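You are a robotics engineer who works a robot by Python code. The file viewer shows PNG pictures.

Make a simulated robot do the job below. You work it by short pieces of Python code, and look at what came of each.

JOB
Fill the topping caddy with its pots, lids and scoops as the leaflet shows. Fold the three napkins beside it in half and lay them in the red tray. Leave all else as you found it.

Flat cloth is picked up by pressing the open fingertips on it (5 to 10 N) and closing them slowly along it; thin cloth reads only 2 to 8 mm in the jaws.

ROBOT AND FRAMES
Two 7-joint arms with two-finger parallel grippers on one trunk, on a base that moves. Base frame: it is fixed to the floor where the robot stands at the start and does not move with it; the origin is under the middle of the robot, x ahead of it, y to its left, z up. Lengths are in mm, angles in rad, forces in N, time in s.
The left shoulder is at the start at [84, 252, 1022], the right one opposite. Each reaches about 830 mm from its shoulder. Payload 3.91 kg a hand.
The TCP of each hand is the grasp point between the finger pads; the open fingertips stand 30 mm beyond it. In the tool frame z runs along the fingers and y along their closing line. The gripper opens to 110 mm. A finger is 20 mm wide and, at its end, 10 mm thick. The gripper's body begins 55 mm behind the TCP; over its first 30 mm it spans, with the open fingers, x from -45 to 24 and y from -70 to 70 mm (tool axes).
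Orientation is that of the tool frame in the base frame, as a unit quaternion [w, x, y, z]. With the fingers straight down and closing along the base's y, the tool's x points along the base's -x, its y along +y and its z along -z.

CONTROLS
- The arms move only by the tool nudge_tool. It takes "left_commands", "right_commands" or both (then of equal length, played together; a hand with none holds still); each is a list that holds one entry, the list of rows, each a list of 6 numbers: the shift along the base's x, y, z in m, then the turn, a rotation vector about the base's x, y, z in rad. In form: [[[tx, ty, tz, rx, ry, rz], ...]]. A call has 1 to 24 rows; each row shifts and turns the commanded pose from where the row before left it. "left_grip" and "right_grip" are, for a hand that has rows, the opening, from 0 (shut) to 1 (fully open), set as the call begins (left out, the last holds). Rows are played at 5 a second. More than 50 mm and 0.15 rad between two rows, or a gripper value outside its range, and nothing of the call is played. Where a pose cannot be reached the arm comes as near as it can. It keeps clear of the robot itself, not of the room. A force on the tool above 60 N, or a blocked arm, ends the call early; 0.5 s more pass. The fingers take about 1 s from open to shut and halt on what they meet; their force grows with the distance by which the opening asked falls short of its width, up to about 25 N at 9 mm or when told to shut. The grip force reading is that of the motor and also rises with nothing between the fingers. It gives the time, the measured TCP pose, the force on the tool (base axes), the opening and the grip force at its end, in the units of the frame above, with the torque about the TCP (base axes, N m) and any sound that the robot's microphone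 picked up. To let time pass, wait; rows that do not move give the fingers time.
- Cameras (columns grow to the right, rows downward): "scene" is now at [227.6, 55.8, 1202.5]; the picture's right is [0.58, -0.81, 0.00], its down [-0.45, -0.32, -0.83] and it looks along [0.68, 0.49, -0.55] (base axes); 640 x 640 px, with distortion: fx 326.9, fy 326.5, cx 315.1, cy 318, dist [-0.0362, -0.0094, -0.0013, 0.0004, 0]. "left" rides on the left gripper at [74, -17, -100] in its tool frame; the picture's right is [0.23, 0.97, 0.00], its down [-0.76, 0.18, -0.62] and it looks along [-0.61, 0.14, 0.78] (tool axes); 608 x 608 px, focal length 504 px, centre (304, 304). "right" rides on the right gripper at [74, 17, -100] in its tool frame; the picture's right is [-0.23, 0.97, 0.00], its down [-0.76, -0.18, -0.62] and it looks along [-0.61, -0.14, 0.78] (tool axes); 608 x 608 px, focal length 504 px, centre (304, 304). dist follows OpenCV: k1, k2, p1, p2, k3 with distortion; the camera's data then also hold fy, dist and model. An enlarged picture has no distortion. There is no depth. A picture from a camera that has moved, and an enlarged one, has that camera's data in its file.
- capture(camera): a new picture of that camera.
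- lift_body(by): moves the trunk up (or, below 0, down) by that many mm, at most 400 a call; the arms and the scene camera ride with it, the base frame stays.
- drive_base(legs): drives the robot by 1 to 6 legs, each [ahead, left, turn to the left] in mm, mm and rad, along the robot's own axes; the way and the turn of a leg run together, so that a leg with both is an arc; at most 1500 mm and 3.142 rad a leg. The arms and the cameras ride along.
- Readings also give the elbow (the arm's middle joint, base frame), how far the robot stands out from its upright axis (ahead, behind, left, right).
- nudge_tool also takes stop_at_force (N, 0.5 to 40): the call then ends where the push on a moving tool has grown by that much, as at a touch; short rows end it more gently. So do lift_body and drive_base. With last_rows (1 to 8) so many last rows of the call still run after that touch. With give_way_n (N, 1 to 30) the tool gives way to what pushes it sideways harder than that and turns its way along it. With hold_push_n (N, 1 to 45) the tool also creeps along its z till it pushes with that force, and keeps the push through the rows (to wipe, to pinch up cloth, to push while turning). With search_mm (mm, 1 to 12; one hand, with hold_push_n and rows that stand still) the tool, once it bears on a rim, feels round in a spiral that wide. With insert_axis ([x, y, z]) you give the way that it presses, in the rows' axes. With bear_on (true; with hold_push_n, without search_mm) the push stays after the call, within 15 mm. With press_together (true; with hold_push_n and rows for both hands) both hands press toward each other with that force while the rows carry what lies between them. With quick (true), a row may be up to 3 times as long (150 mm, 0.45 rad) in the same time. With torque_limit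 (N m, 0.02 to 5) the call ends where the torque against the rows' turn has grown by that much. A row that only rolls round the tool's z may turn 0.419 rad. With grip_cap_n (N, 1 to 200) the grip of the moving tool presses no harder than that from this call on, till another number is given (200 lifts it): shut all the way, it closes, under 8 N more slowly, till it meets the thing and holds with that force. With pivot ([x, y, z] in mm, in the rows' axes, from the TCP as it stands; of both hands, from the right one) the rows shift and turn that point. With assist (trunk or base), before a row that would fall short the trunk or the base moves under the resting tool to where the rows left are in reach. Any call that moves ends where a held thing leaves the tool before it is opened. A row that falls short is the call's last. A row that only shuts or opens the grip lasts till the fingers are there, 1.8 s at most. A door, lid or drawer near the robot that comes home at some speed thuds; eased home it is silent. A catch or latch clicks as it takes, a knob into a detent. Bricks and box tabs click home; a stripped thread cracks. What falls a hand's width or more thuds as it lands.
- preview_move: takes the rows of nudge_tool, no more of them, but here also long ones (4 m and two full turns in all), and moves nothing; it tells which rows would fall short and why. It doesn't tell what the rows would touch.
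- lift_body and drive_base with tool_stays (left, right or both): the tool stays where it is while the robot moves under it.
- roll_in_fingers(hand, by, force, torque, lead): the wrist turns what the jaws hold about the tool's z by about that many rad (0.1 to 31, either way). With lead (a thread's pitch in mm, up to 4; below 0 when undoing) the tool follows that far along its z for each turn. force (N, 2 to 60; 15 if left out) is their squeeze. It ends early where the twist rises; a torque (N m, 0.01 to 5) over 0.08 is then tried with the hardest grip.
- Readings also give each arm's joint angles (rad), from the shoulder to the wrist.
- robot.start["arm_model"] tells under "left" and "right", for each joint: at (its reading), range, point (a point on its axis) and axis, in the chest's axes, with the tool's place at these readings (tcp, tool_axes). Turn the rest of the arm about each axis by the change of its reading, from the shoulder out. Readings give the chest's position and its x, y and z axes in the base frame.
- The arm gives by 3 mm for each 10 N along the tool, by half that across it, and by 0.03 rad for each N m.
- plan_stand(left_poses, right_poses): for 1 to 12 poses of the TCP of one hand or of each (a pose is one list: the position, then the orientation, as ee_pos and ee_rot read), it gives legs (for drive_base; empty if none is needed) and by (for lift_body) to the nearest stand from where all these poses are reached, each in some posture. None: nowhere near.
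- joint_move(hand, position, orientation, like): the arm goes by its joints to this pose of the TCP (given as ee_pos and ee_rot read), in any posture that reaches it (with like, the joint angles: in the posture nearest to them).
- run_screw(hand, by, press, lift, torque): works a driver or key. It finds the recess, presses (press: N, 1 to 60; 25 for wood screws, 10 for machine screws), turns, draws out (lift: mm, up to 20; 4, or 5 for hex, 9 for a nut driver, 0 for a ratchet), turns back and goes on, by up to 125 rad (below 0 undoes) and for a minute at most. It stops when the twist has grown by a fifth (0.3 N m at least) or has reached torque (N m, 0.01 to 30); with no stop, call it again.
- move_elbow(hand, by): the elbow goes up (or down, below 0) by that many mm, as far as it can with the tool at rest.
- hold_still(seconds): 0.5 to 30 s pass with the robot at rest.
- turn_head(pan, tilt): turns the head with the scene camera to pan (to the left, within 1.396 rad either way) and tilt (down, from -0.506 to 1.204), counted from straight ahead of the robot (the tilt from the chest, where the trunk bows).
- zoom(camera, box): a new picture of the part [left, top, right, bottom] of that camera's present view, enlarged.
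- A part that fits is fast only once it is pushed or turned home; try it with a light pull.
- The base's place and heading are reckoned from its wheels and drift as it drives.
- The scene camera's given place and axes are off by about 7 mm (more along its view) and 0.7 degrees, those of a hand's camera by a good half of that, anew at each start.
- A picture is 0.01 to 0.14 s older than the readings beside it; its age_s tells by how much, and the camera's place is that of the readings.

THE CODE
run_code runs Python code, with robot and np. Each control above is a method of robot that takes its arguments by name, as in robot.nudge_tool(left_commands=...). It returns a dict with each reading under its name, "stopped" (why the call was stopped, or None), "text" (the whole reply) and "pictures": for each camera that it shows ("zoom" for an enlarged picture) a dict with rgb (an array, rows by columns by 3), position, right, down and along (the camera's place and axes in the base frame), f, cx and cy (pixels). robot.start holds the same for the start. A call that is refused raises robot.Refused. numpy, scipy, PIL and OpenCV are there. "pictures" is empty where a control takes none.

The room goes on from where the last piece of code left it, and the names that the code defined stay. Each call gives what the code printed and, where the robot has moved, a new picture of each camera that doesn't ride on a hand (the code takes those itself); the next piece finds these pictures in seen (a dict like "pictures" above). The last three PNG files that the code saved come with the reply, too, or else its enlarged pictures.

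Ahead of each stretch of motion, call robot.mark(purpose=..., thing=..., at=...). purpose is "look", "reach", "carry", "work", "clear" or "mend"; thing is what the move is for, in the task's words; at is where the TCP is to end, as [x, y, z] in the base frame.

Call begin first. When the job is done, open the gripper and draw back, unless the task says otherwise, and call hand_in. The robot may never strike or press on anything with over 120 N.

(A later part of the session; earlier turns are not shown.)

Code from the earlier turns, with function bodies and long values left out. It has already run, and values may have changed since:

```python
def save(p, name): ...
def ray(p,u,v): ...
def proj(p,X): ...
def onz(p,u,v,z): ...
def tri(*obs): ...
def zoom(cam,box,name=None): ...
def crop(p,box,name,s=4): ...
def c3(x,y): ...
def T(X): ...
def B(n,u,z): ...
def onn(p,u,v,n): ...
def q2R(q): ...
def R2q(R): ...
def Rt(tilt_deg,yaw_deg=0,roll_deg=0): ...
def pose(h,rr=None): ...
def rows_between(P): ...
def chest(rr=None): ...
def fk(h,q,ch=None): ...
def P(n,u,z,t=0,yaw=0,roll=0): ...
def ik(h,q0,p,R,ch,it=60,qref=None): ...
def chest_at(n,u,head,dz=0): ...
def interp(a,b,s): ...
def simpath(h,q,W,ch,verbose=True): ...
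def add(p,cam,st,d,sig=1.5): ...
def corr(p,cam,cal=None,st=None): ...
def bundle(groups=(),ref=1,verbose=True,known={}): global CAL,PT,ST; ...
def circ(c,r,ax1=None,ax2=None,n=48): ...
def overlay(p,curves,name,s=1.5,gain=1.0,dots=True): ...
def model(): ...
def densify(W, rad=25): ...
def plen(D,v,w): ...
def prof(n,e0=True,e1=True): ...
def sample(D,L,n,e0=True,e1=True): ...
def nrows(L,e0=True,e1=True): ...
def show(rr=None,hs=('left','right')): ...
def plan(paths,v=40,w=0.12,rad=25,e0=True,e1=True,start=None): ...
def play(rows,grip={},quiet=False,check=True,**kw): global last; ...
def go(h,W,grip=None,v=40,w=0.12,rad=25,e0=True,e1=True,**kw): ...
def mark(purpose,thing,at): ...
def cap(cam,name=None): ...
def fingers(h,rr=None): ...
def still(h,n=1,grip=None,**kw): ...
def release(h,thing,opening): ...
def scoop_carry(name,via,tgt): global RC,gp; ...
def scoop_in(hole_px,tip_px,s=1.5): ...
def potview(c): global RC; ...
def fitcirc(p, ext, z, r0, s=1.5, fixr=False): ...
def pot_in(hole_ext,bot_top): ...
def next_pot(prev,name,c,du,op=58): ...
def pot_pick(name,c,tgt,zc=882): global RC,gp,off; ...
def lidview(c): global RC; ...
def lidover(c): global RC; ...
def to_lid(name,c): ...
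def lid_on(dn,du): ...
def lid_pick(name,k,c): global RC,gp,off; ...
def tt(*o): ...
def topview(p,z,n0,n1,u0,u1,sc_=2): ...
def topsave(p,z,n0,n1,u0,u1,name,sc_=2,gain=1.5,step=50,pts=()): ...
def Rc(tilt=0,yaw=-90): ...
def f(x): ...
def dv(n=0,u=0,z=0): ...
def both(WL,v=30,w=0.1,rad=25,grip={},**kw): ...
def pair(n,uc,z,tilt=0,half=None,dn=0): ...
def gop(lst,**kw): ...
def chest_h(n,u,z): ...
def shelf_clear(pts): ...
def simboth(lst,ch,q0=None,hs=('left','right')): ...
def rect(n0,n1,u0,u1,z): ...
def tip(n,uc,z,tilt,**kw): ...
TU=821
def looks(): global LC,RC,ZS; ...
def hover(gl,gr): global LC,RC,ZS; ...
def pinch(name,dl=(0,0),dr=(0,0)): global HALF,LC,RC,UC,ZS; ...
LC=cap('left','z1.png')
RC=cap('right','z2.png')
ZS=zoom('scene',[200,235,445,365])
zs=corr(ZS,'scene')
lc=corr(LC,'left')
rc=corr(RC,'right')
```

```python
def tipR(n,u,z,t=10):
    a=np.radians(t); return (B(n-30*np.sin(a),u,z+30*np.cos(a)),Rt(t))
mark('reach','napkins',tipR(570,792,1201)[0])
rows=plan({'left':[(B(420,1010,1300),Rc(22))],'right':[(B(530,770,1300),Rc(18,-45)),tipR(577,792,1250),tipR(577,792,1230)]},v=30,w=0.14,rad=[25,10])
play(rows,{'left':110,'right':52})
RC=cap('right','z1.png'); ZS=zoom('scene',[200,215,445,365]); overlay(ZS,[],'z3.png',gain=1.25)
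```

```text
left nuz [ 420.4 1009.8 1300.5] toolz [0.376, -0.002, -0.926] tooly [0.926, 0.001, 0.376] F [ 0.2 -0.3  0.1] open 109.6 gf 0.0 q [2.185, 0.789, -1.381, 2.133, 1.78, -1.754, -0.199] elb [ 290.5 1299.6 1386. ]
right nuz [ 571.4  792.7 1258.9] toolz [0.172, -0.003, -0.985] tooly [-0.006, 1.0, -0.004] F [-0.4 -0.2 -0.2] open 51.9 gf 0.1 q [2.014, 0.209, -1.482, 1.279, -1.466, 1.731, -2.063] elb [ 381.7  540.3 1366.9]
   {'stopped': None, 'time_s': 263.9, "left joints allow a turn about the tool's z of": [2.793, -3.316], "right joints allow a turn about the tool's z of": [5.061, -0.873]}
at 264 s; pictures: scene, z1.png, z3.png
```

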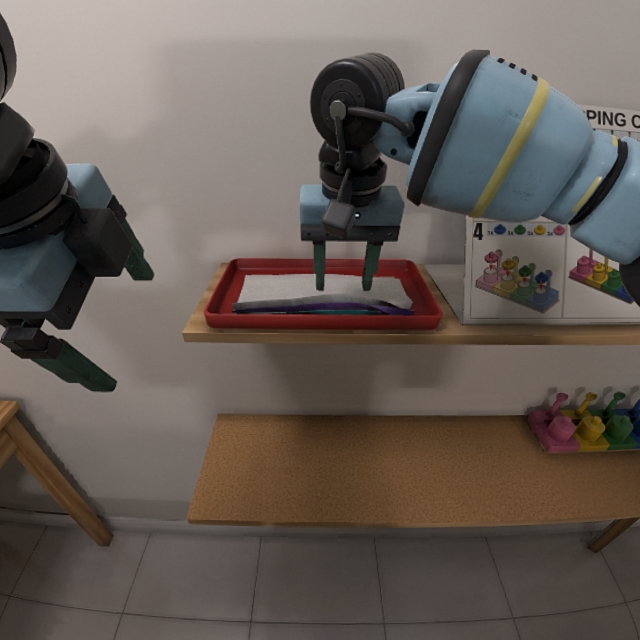

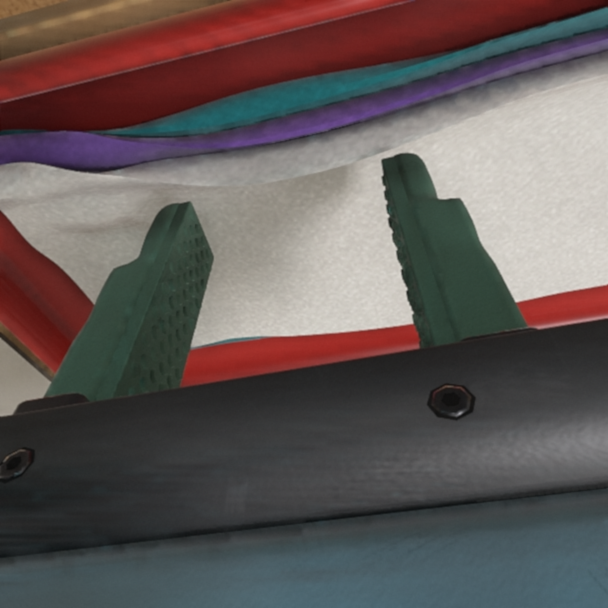

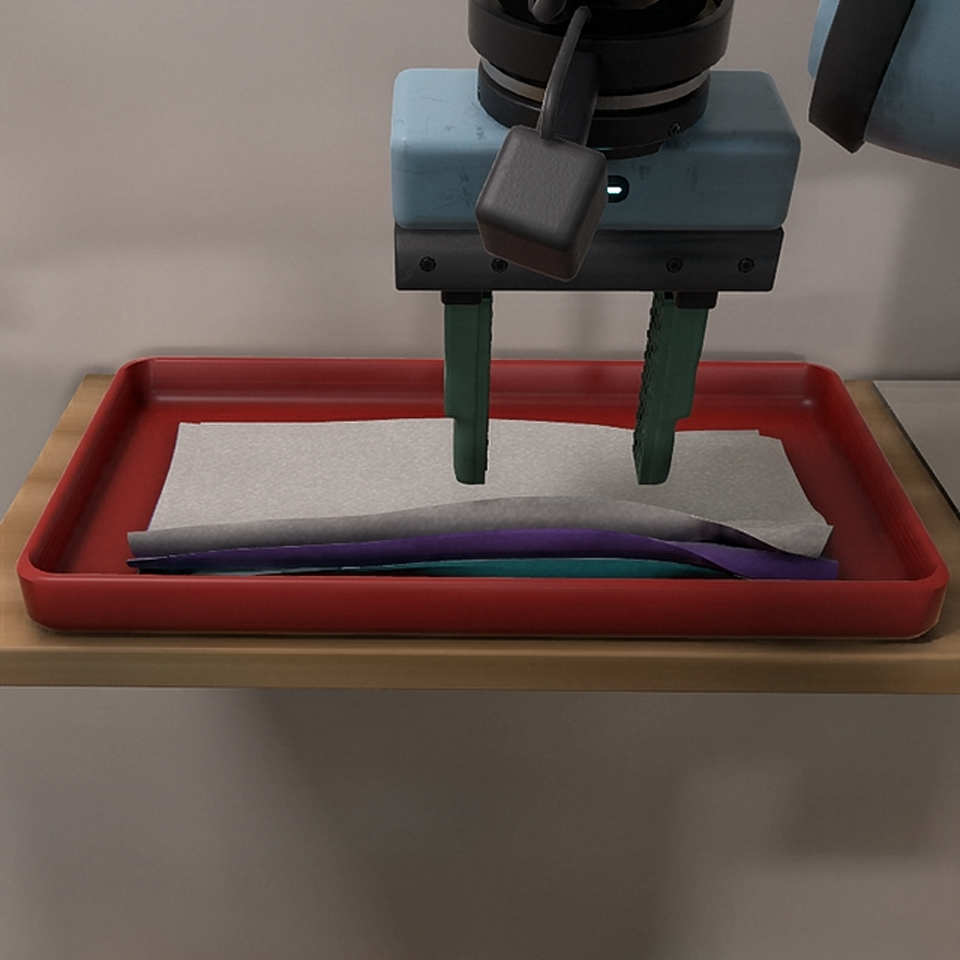

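```python
zs=corr(ZS,'scene'); rc=corr(RC,'right')
for z in (1214,1217,1220,1223):
    print(z,'cam',[T(onz(rc,u,v,z)) for u,v in((160,180),(250,185),(370,158))],'scene',[T(onz(zs,x/1.5,y/1.5,z)) for x,y in((660,505),(560,496),(470,501))])
for z in (1205,1210,1215): print(z,'purple cam',T(onz(rc,270,143,z)),'scene',T(onz(zs,560/1.5,529/1.5,z)),'teal cam',T(onz(rc,270,116,z)),'scene',T(onz(zs,570/1.5,558/1.5,z)))
```

```text
1214 cam [array([ 567.6,  754.4, 1214. ]), array([ 575.9,  780.1, 1214. ]), array([ 575.6,  817.3, 1214. ])] scene [array([ 576.3,  757.3, 1214. ]), array([ 582.4,  793.1, 1214. ]), array([ 578.4,  826.1, 1214. ])]
1217 cam [array([ 565.8,  755.7, 1217. ]), array([ 573.9,  780.8, 1217. ]), array([ 573.6,  817.1, 1217. ])] scene [array([ 571.3,  758.3, 1217. ]), array([ 577.2,  793.6, 1217. ]), array([ 573.3,  826.2, 1217. ])]
1220 cam [array([ 564. ,  757.1, 1220. ]), array([ 572. ,  781.6, 1220. ]), array([ 571.6,  817. , 1220. ])] scene [array([ 566.2,  759.3, 1220. ]), array([ 572.1,  794.1, 1220. ]), array([ 568.2,  826.3, 1220. ])]
1223 cam [array([ 562.2,  758.4, 1223. ]), array([ 570. ,  782.3, 1223. ]), array([ 569.6,  816.8, 1223. ])] scene [array([ 561.1,  760.3, 1223. ]), array([ 566.9,  794.7, 1223. ]), array([ 563.1,  826.4, 1223. ])]
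1205 purple cam [ 568.8  788.4 1205. ] scene [ 574.   793.2 1205. ] teal cam [ 560.4  790.8 1205. ] scene [ 554.7  791.  1205. ]
1210 purple cam [ 565.9  789.2 1210. ] scene [ 565.9  794.  1210. ] teal cam [ 557.8  791.5 1210. ] scene [ 547.   791.9 1210. ]
1215 purple cam [ 563.1  790.1 1215. ] scene [ 557.8  794.9 1215. ] teal cam [ 555.3  792.2 1215. ] scene [ 539.3  792.8 1215. ]
at 264 s; pictures: none, as the robot has not moved
```

```python
mark('work','napkins',tipR(566,792,1200)[0])
go('right',[tipR(591,792,1222),tipR(589,792,1210),tipR(568,792,1205),tipR(566,792,1190)],v=7,rad=4,e0=False,e1=False,stop_at_force=5)
p,R=pose('right'); print(T(p+R.apply([0,0,30])))
RC=cap('right','z1.png'); ZS=zoom('scene',[200,215,445,365]); overlay(ZS,[],'z3.png',gain=1.25)
```

```text
right nuz [ 560.9  791.7 1224.5] toolz [0.172, -0.004, -0.985] tooly [0.005, 1.0, -0.003] F [-0.1 -0.2  1.8] open 51.9 gf 0.0 q [1.963, 0.25, -1.499, 1.391, -1.496, 1.686, -1.988] elb [ 385.1  526.9 1350. ]
   {'stopped': "stopped in row 9 (right hand): the force on the tool changed by as much as was asked; the commanded pose now lies on the row's line, as far along as the tool got", 'time_s': 267.1, "right joints allow a turn about the tool's z of": [5.061, -0.873], 'stopped in row 9 (right hand)': "the force on the tool changed by as much as was asked; the commanded pose now lies on the row's line, as far along as the tool got"}
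[ 566.   791.6 1194.9]
at 267 s; pictures: scene, z1.png, z3.png
```

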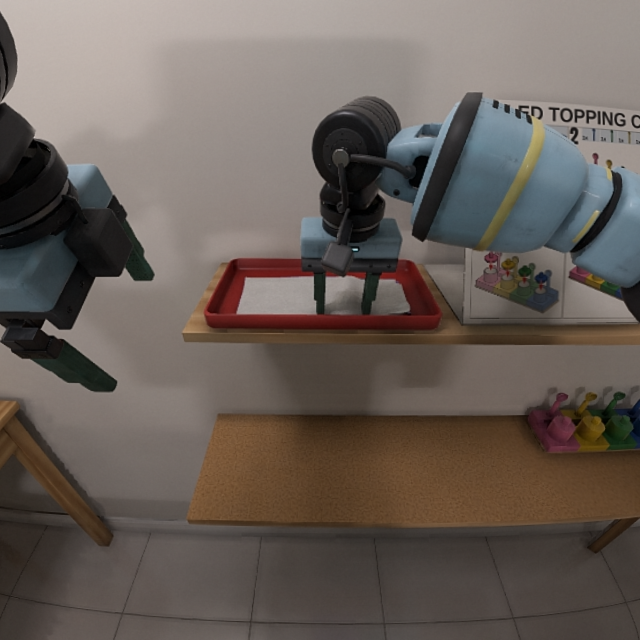

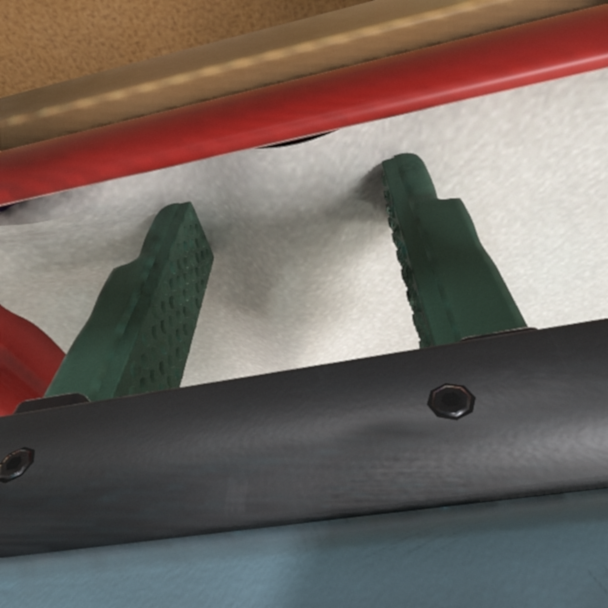

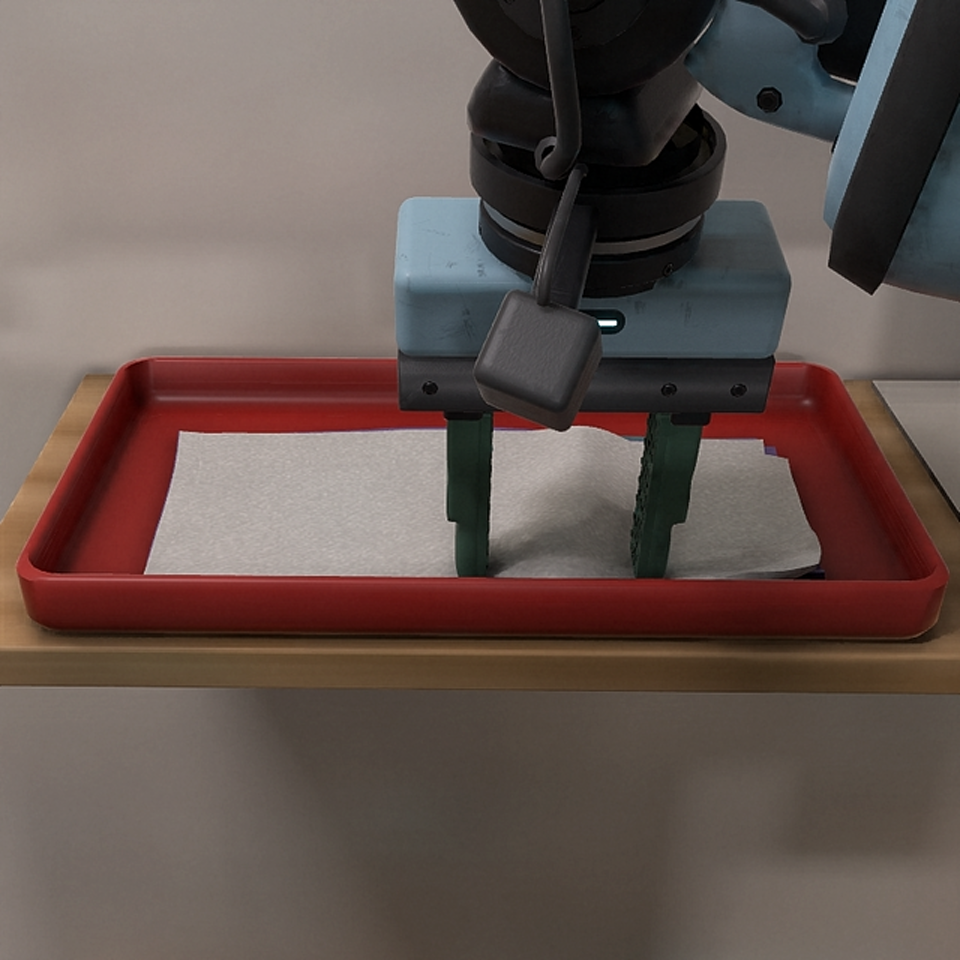

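```python
mark('clear','napkins',B(440,700,1330))
go('right',[tipR(566,792,1235),tipR(560,792,1275)],v=16,rad=10)
RC=cap('right','z1.png'); ZS=zoom('scene',[200,215,445,365]); overlay(ZS,[],'z3.png',gain=1.25); LC=cap('left','z2.png')
```

```text
right nuz [ 555.5  791.9 1304.1] toolz [0.172, 0.004, -0.985] tooly [0.006, 1.0, 0.006] F [-0.4 -0.4  0. ] open 51.9 gf 0.1 q [2.077, 0.206, -1.431, 1.262, -1.422, 1.801, -2.046] elb [ 373.7  541.3 1388.3]
   {'stopped': None, 'time_s': 268.9, "right joints allow a turn about the tool's z of": [5.411, -0.873]}
at 269 s; pictures: scene, z1.png, z3.png, z2.png
```

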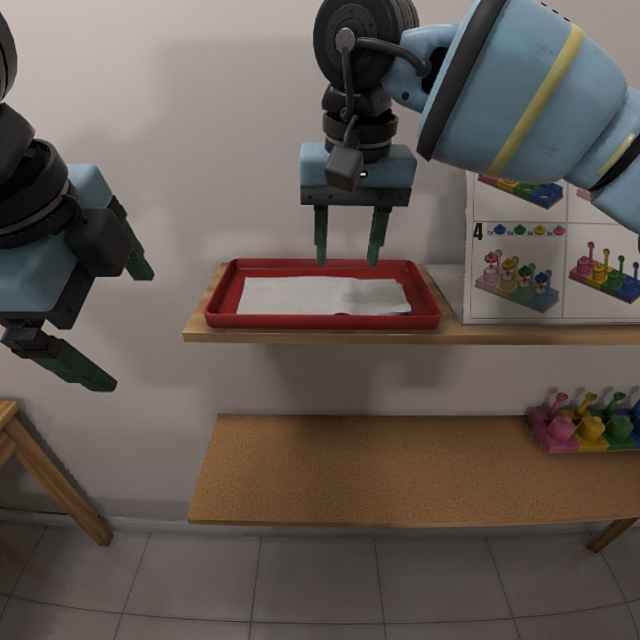

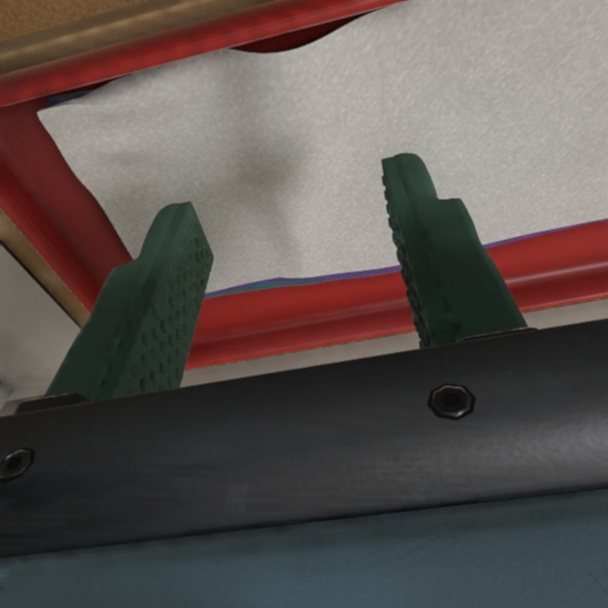

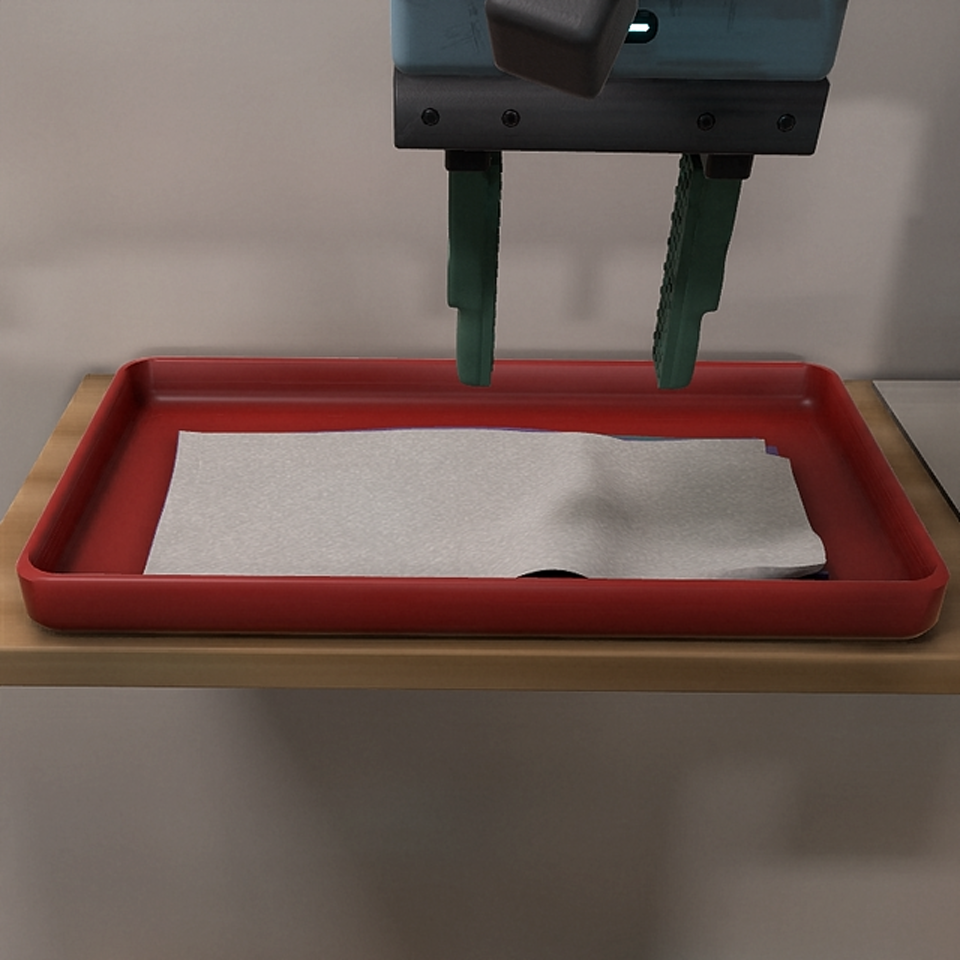

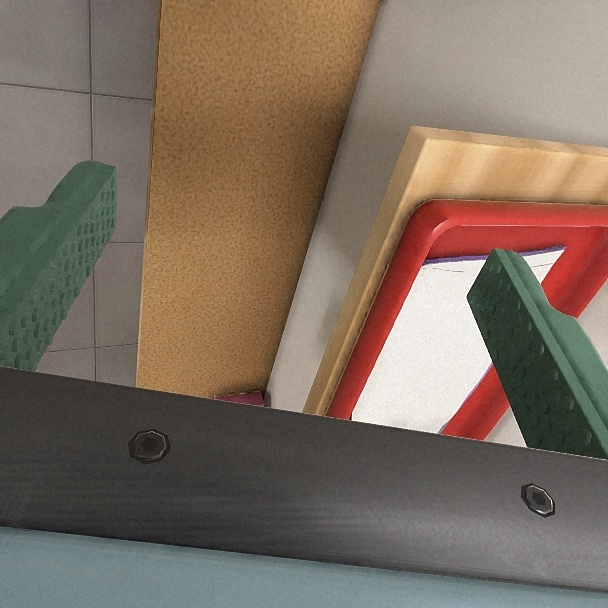

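```python
ZF=zoom('scene',[355,260,435,325]); overlay(ZF,[],'z1.png',gain=1.25)
ZG=zoom('scene',[215,260,295,325]); overlay(ZG,[],'z2.png',gain=1.25)
zs=corr(ZS,'scene'); rc=corr(RC,'right')
print('R corners',T(onz(zs,790/1.5,458/1.5,1196)),T(onz(zs,764/1.5,439/1.5,1195)),'L',T(onz(zs,180/1.5,431/1.5,1195)))
print('fold right',T(onz(rc,38,112,1201)),T(onz(rc,280,52,1206)), 'rim',T(onz(rc,200,55,1210)))
topsave(zs,1196,500,740,640,1000,'z3.png',2.6,gain=1.2)
```

```text
R corners [ 645.5  692.1 1196. ] [ 664.1  699.  1195. ] L [ 668.4  949.3 1195. ]
fold right [ 545.3  697.8 1201. ] [ 545.   794.2 1206. ] rim [ 537.6  767.8 1210. ]
at 269 s; pictures: z1.png, z2.png, z3.png
```

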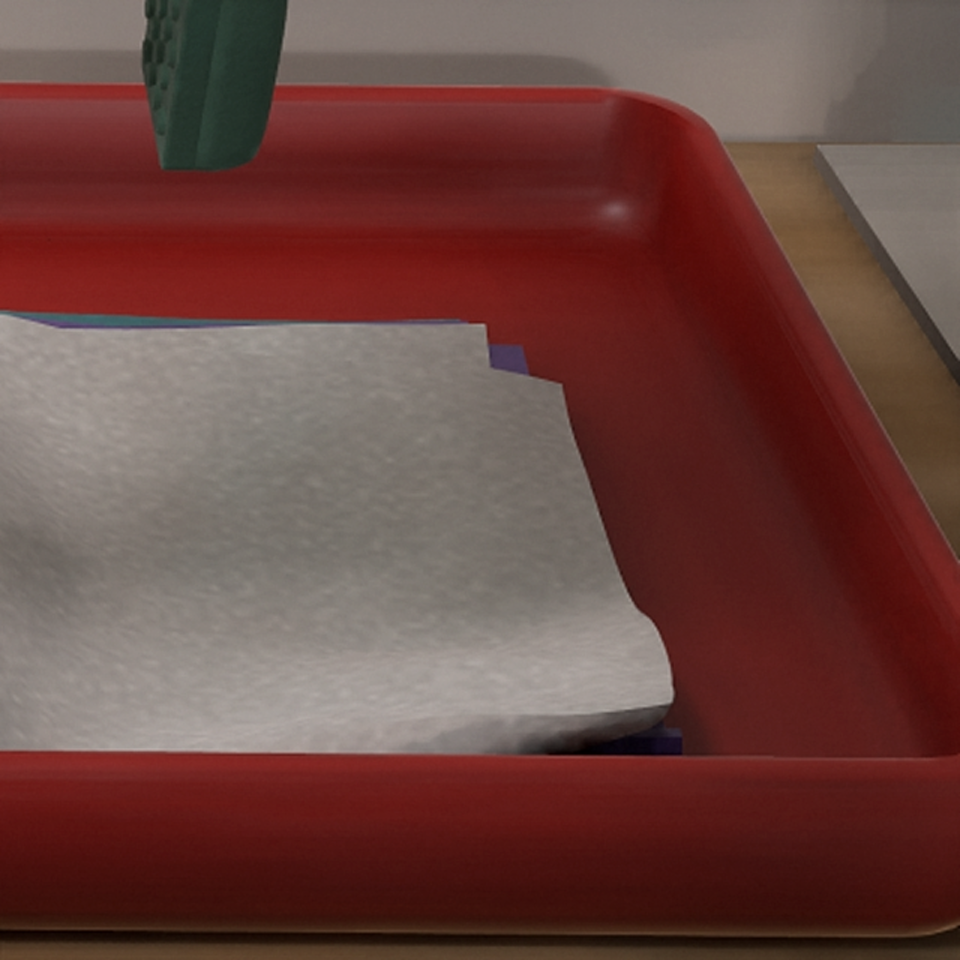

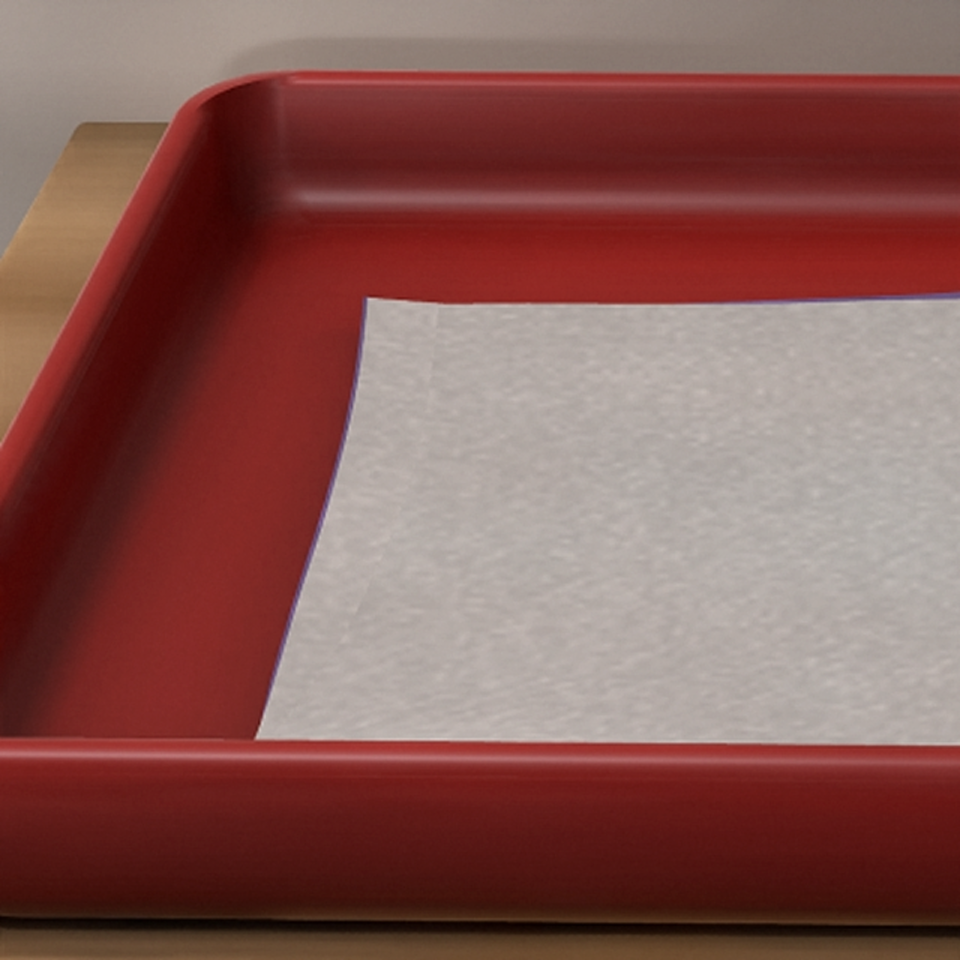

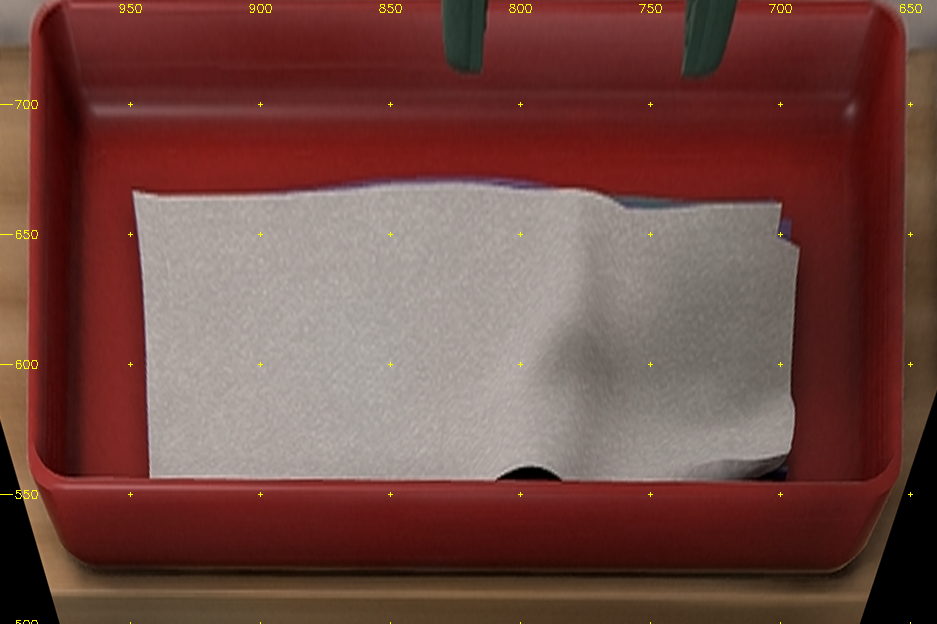

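```python
tg=B(410,720,1330)
mark('clear','napkins',tg)
go('right',[(tg,Rt(15))],grip=110,v=35)
mark('look','topping caddy',tg)
last=robot.turn_head(pan=-0.45,tilt=0.7)
SF=cap('scene'); s=corr(SF,'scene'); uv=proj(s,B(660,100,800)); print(uv)
overlay(zoom('scene',[int(uv[0]-95),int(uv[1]-85),int(uv[0]+95),int(uv[1]+85)]),[],'z1.png',gain=1.7)
uv=proj(s,B(620,821,1200))
overlay(zoom('scene',[max(0,int(uv[0]-150)),int(uv[1]-110),int(uv[0]+150),int(uv[1]+110)]),[],'z2.png',gain=1.3)
```

```text
right nuz [ 410.3  720.1 1329.4] toolz [0.262, 0.001, -0.965] tooly [-0.001, 1.0, 0.001] F [-0.4  0.2  0.3] open 109.9 gf 0.1 q [2.297, 0.565, -1.445, 1.941, -1.185, 1.745, -1.716] elb [ 309.   426.1 1431.7]
   {'stopped': None, 'time_s': 270.7, "right joints allow a turn about the tool's z of": [5.061, -1.222]}
[448.  321.3]
at 272 s; pictures: scene, z1.png, z2.png
```

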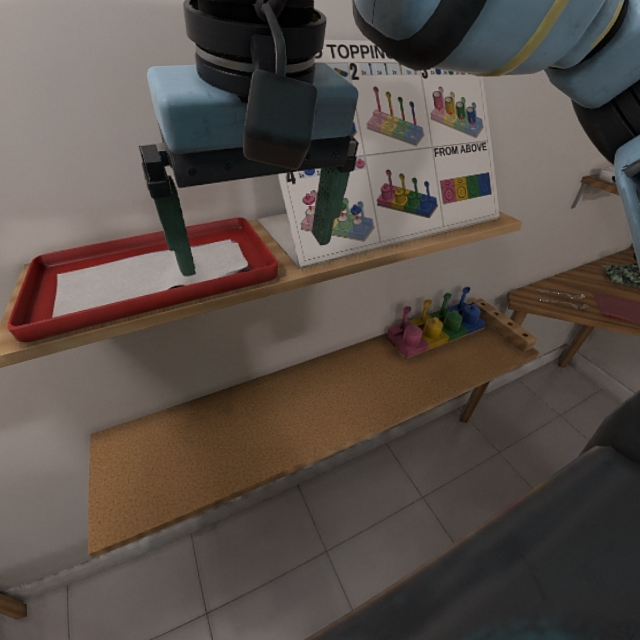

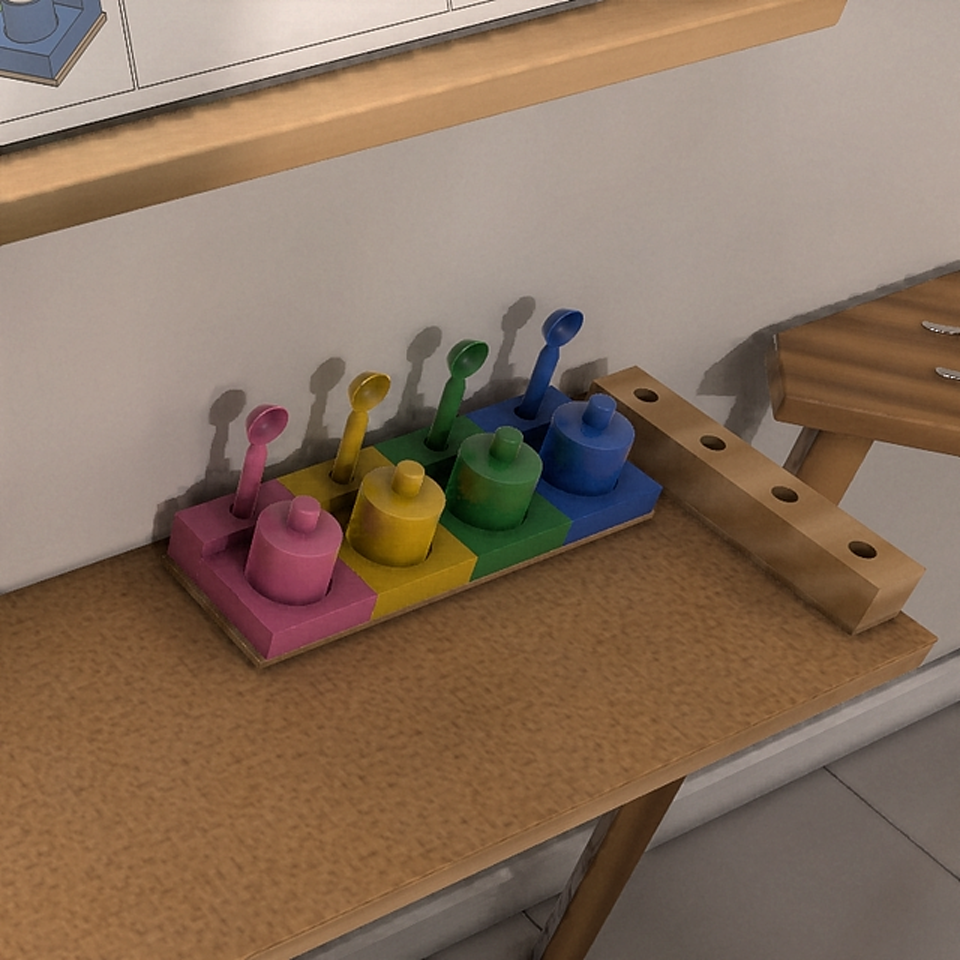

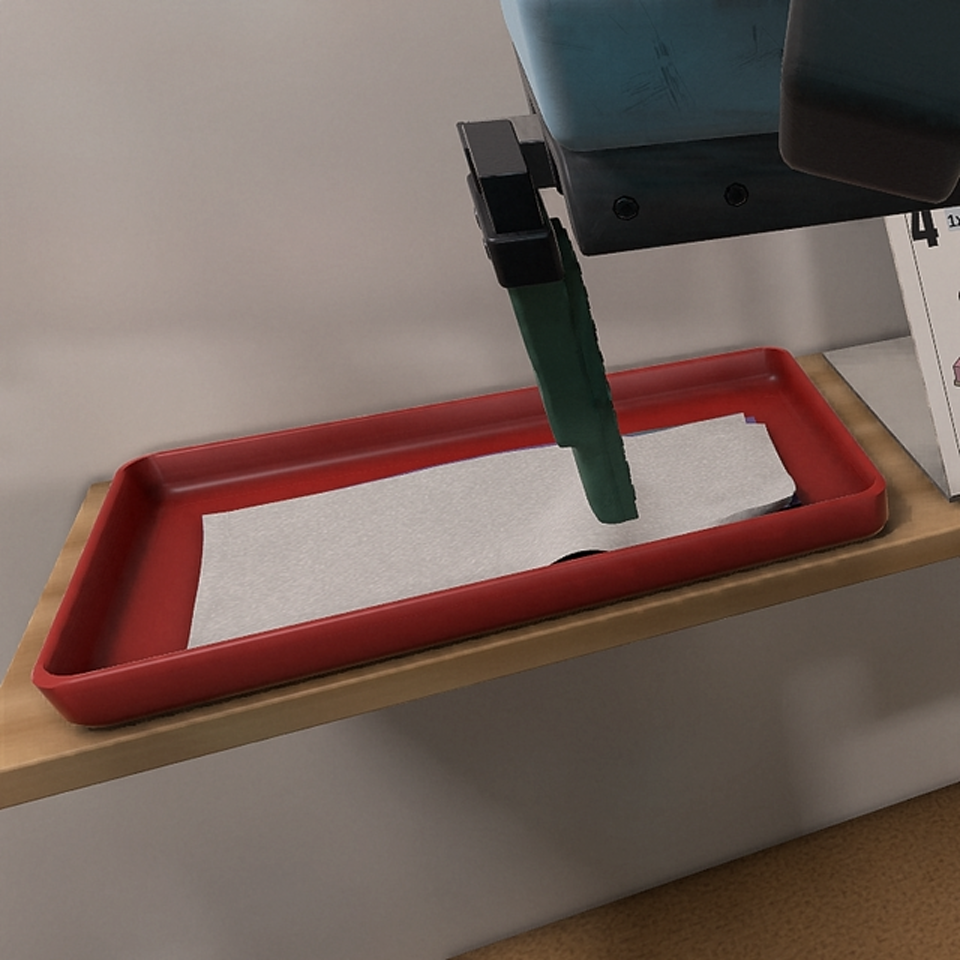

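Request:
hand_in()

```text
Handed in.
```

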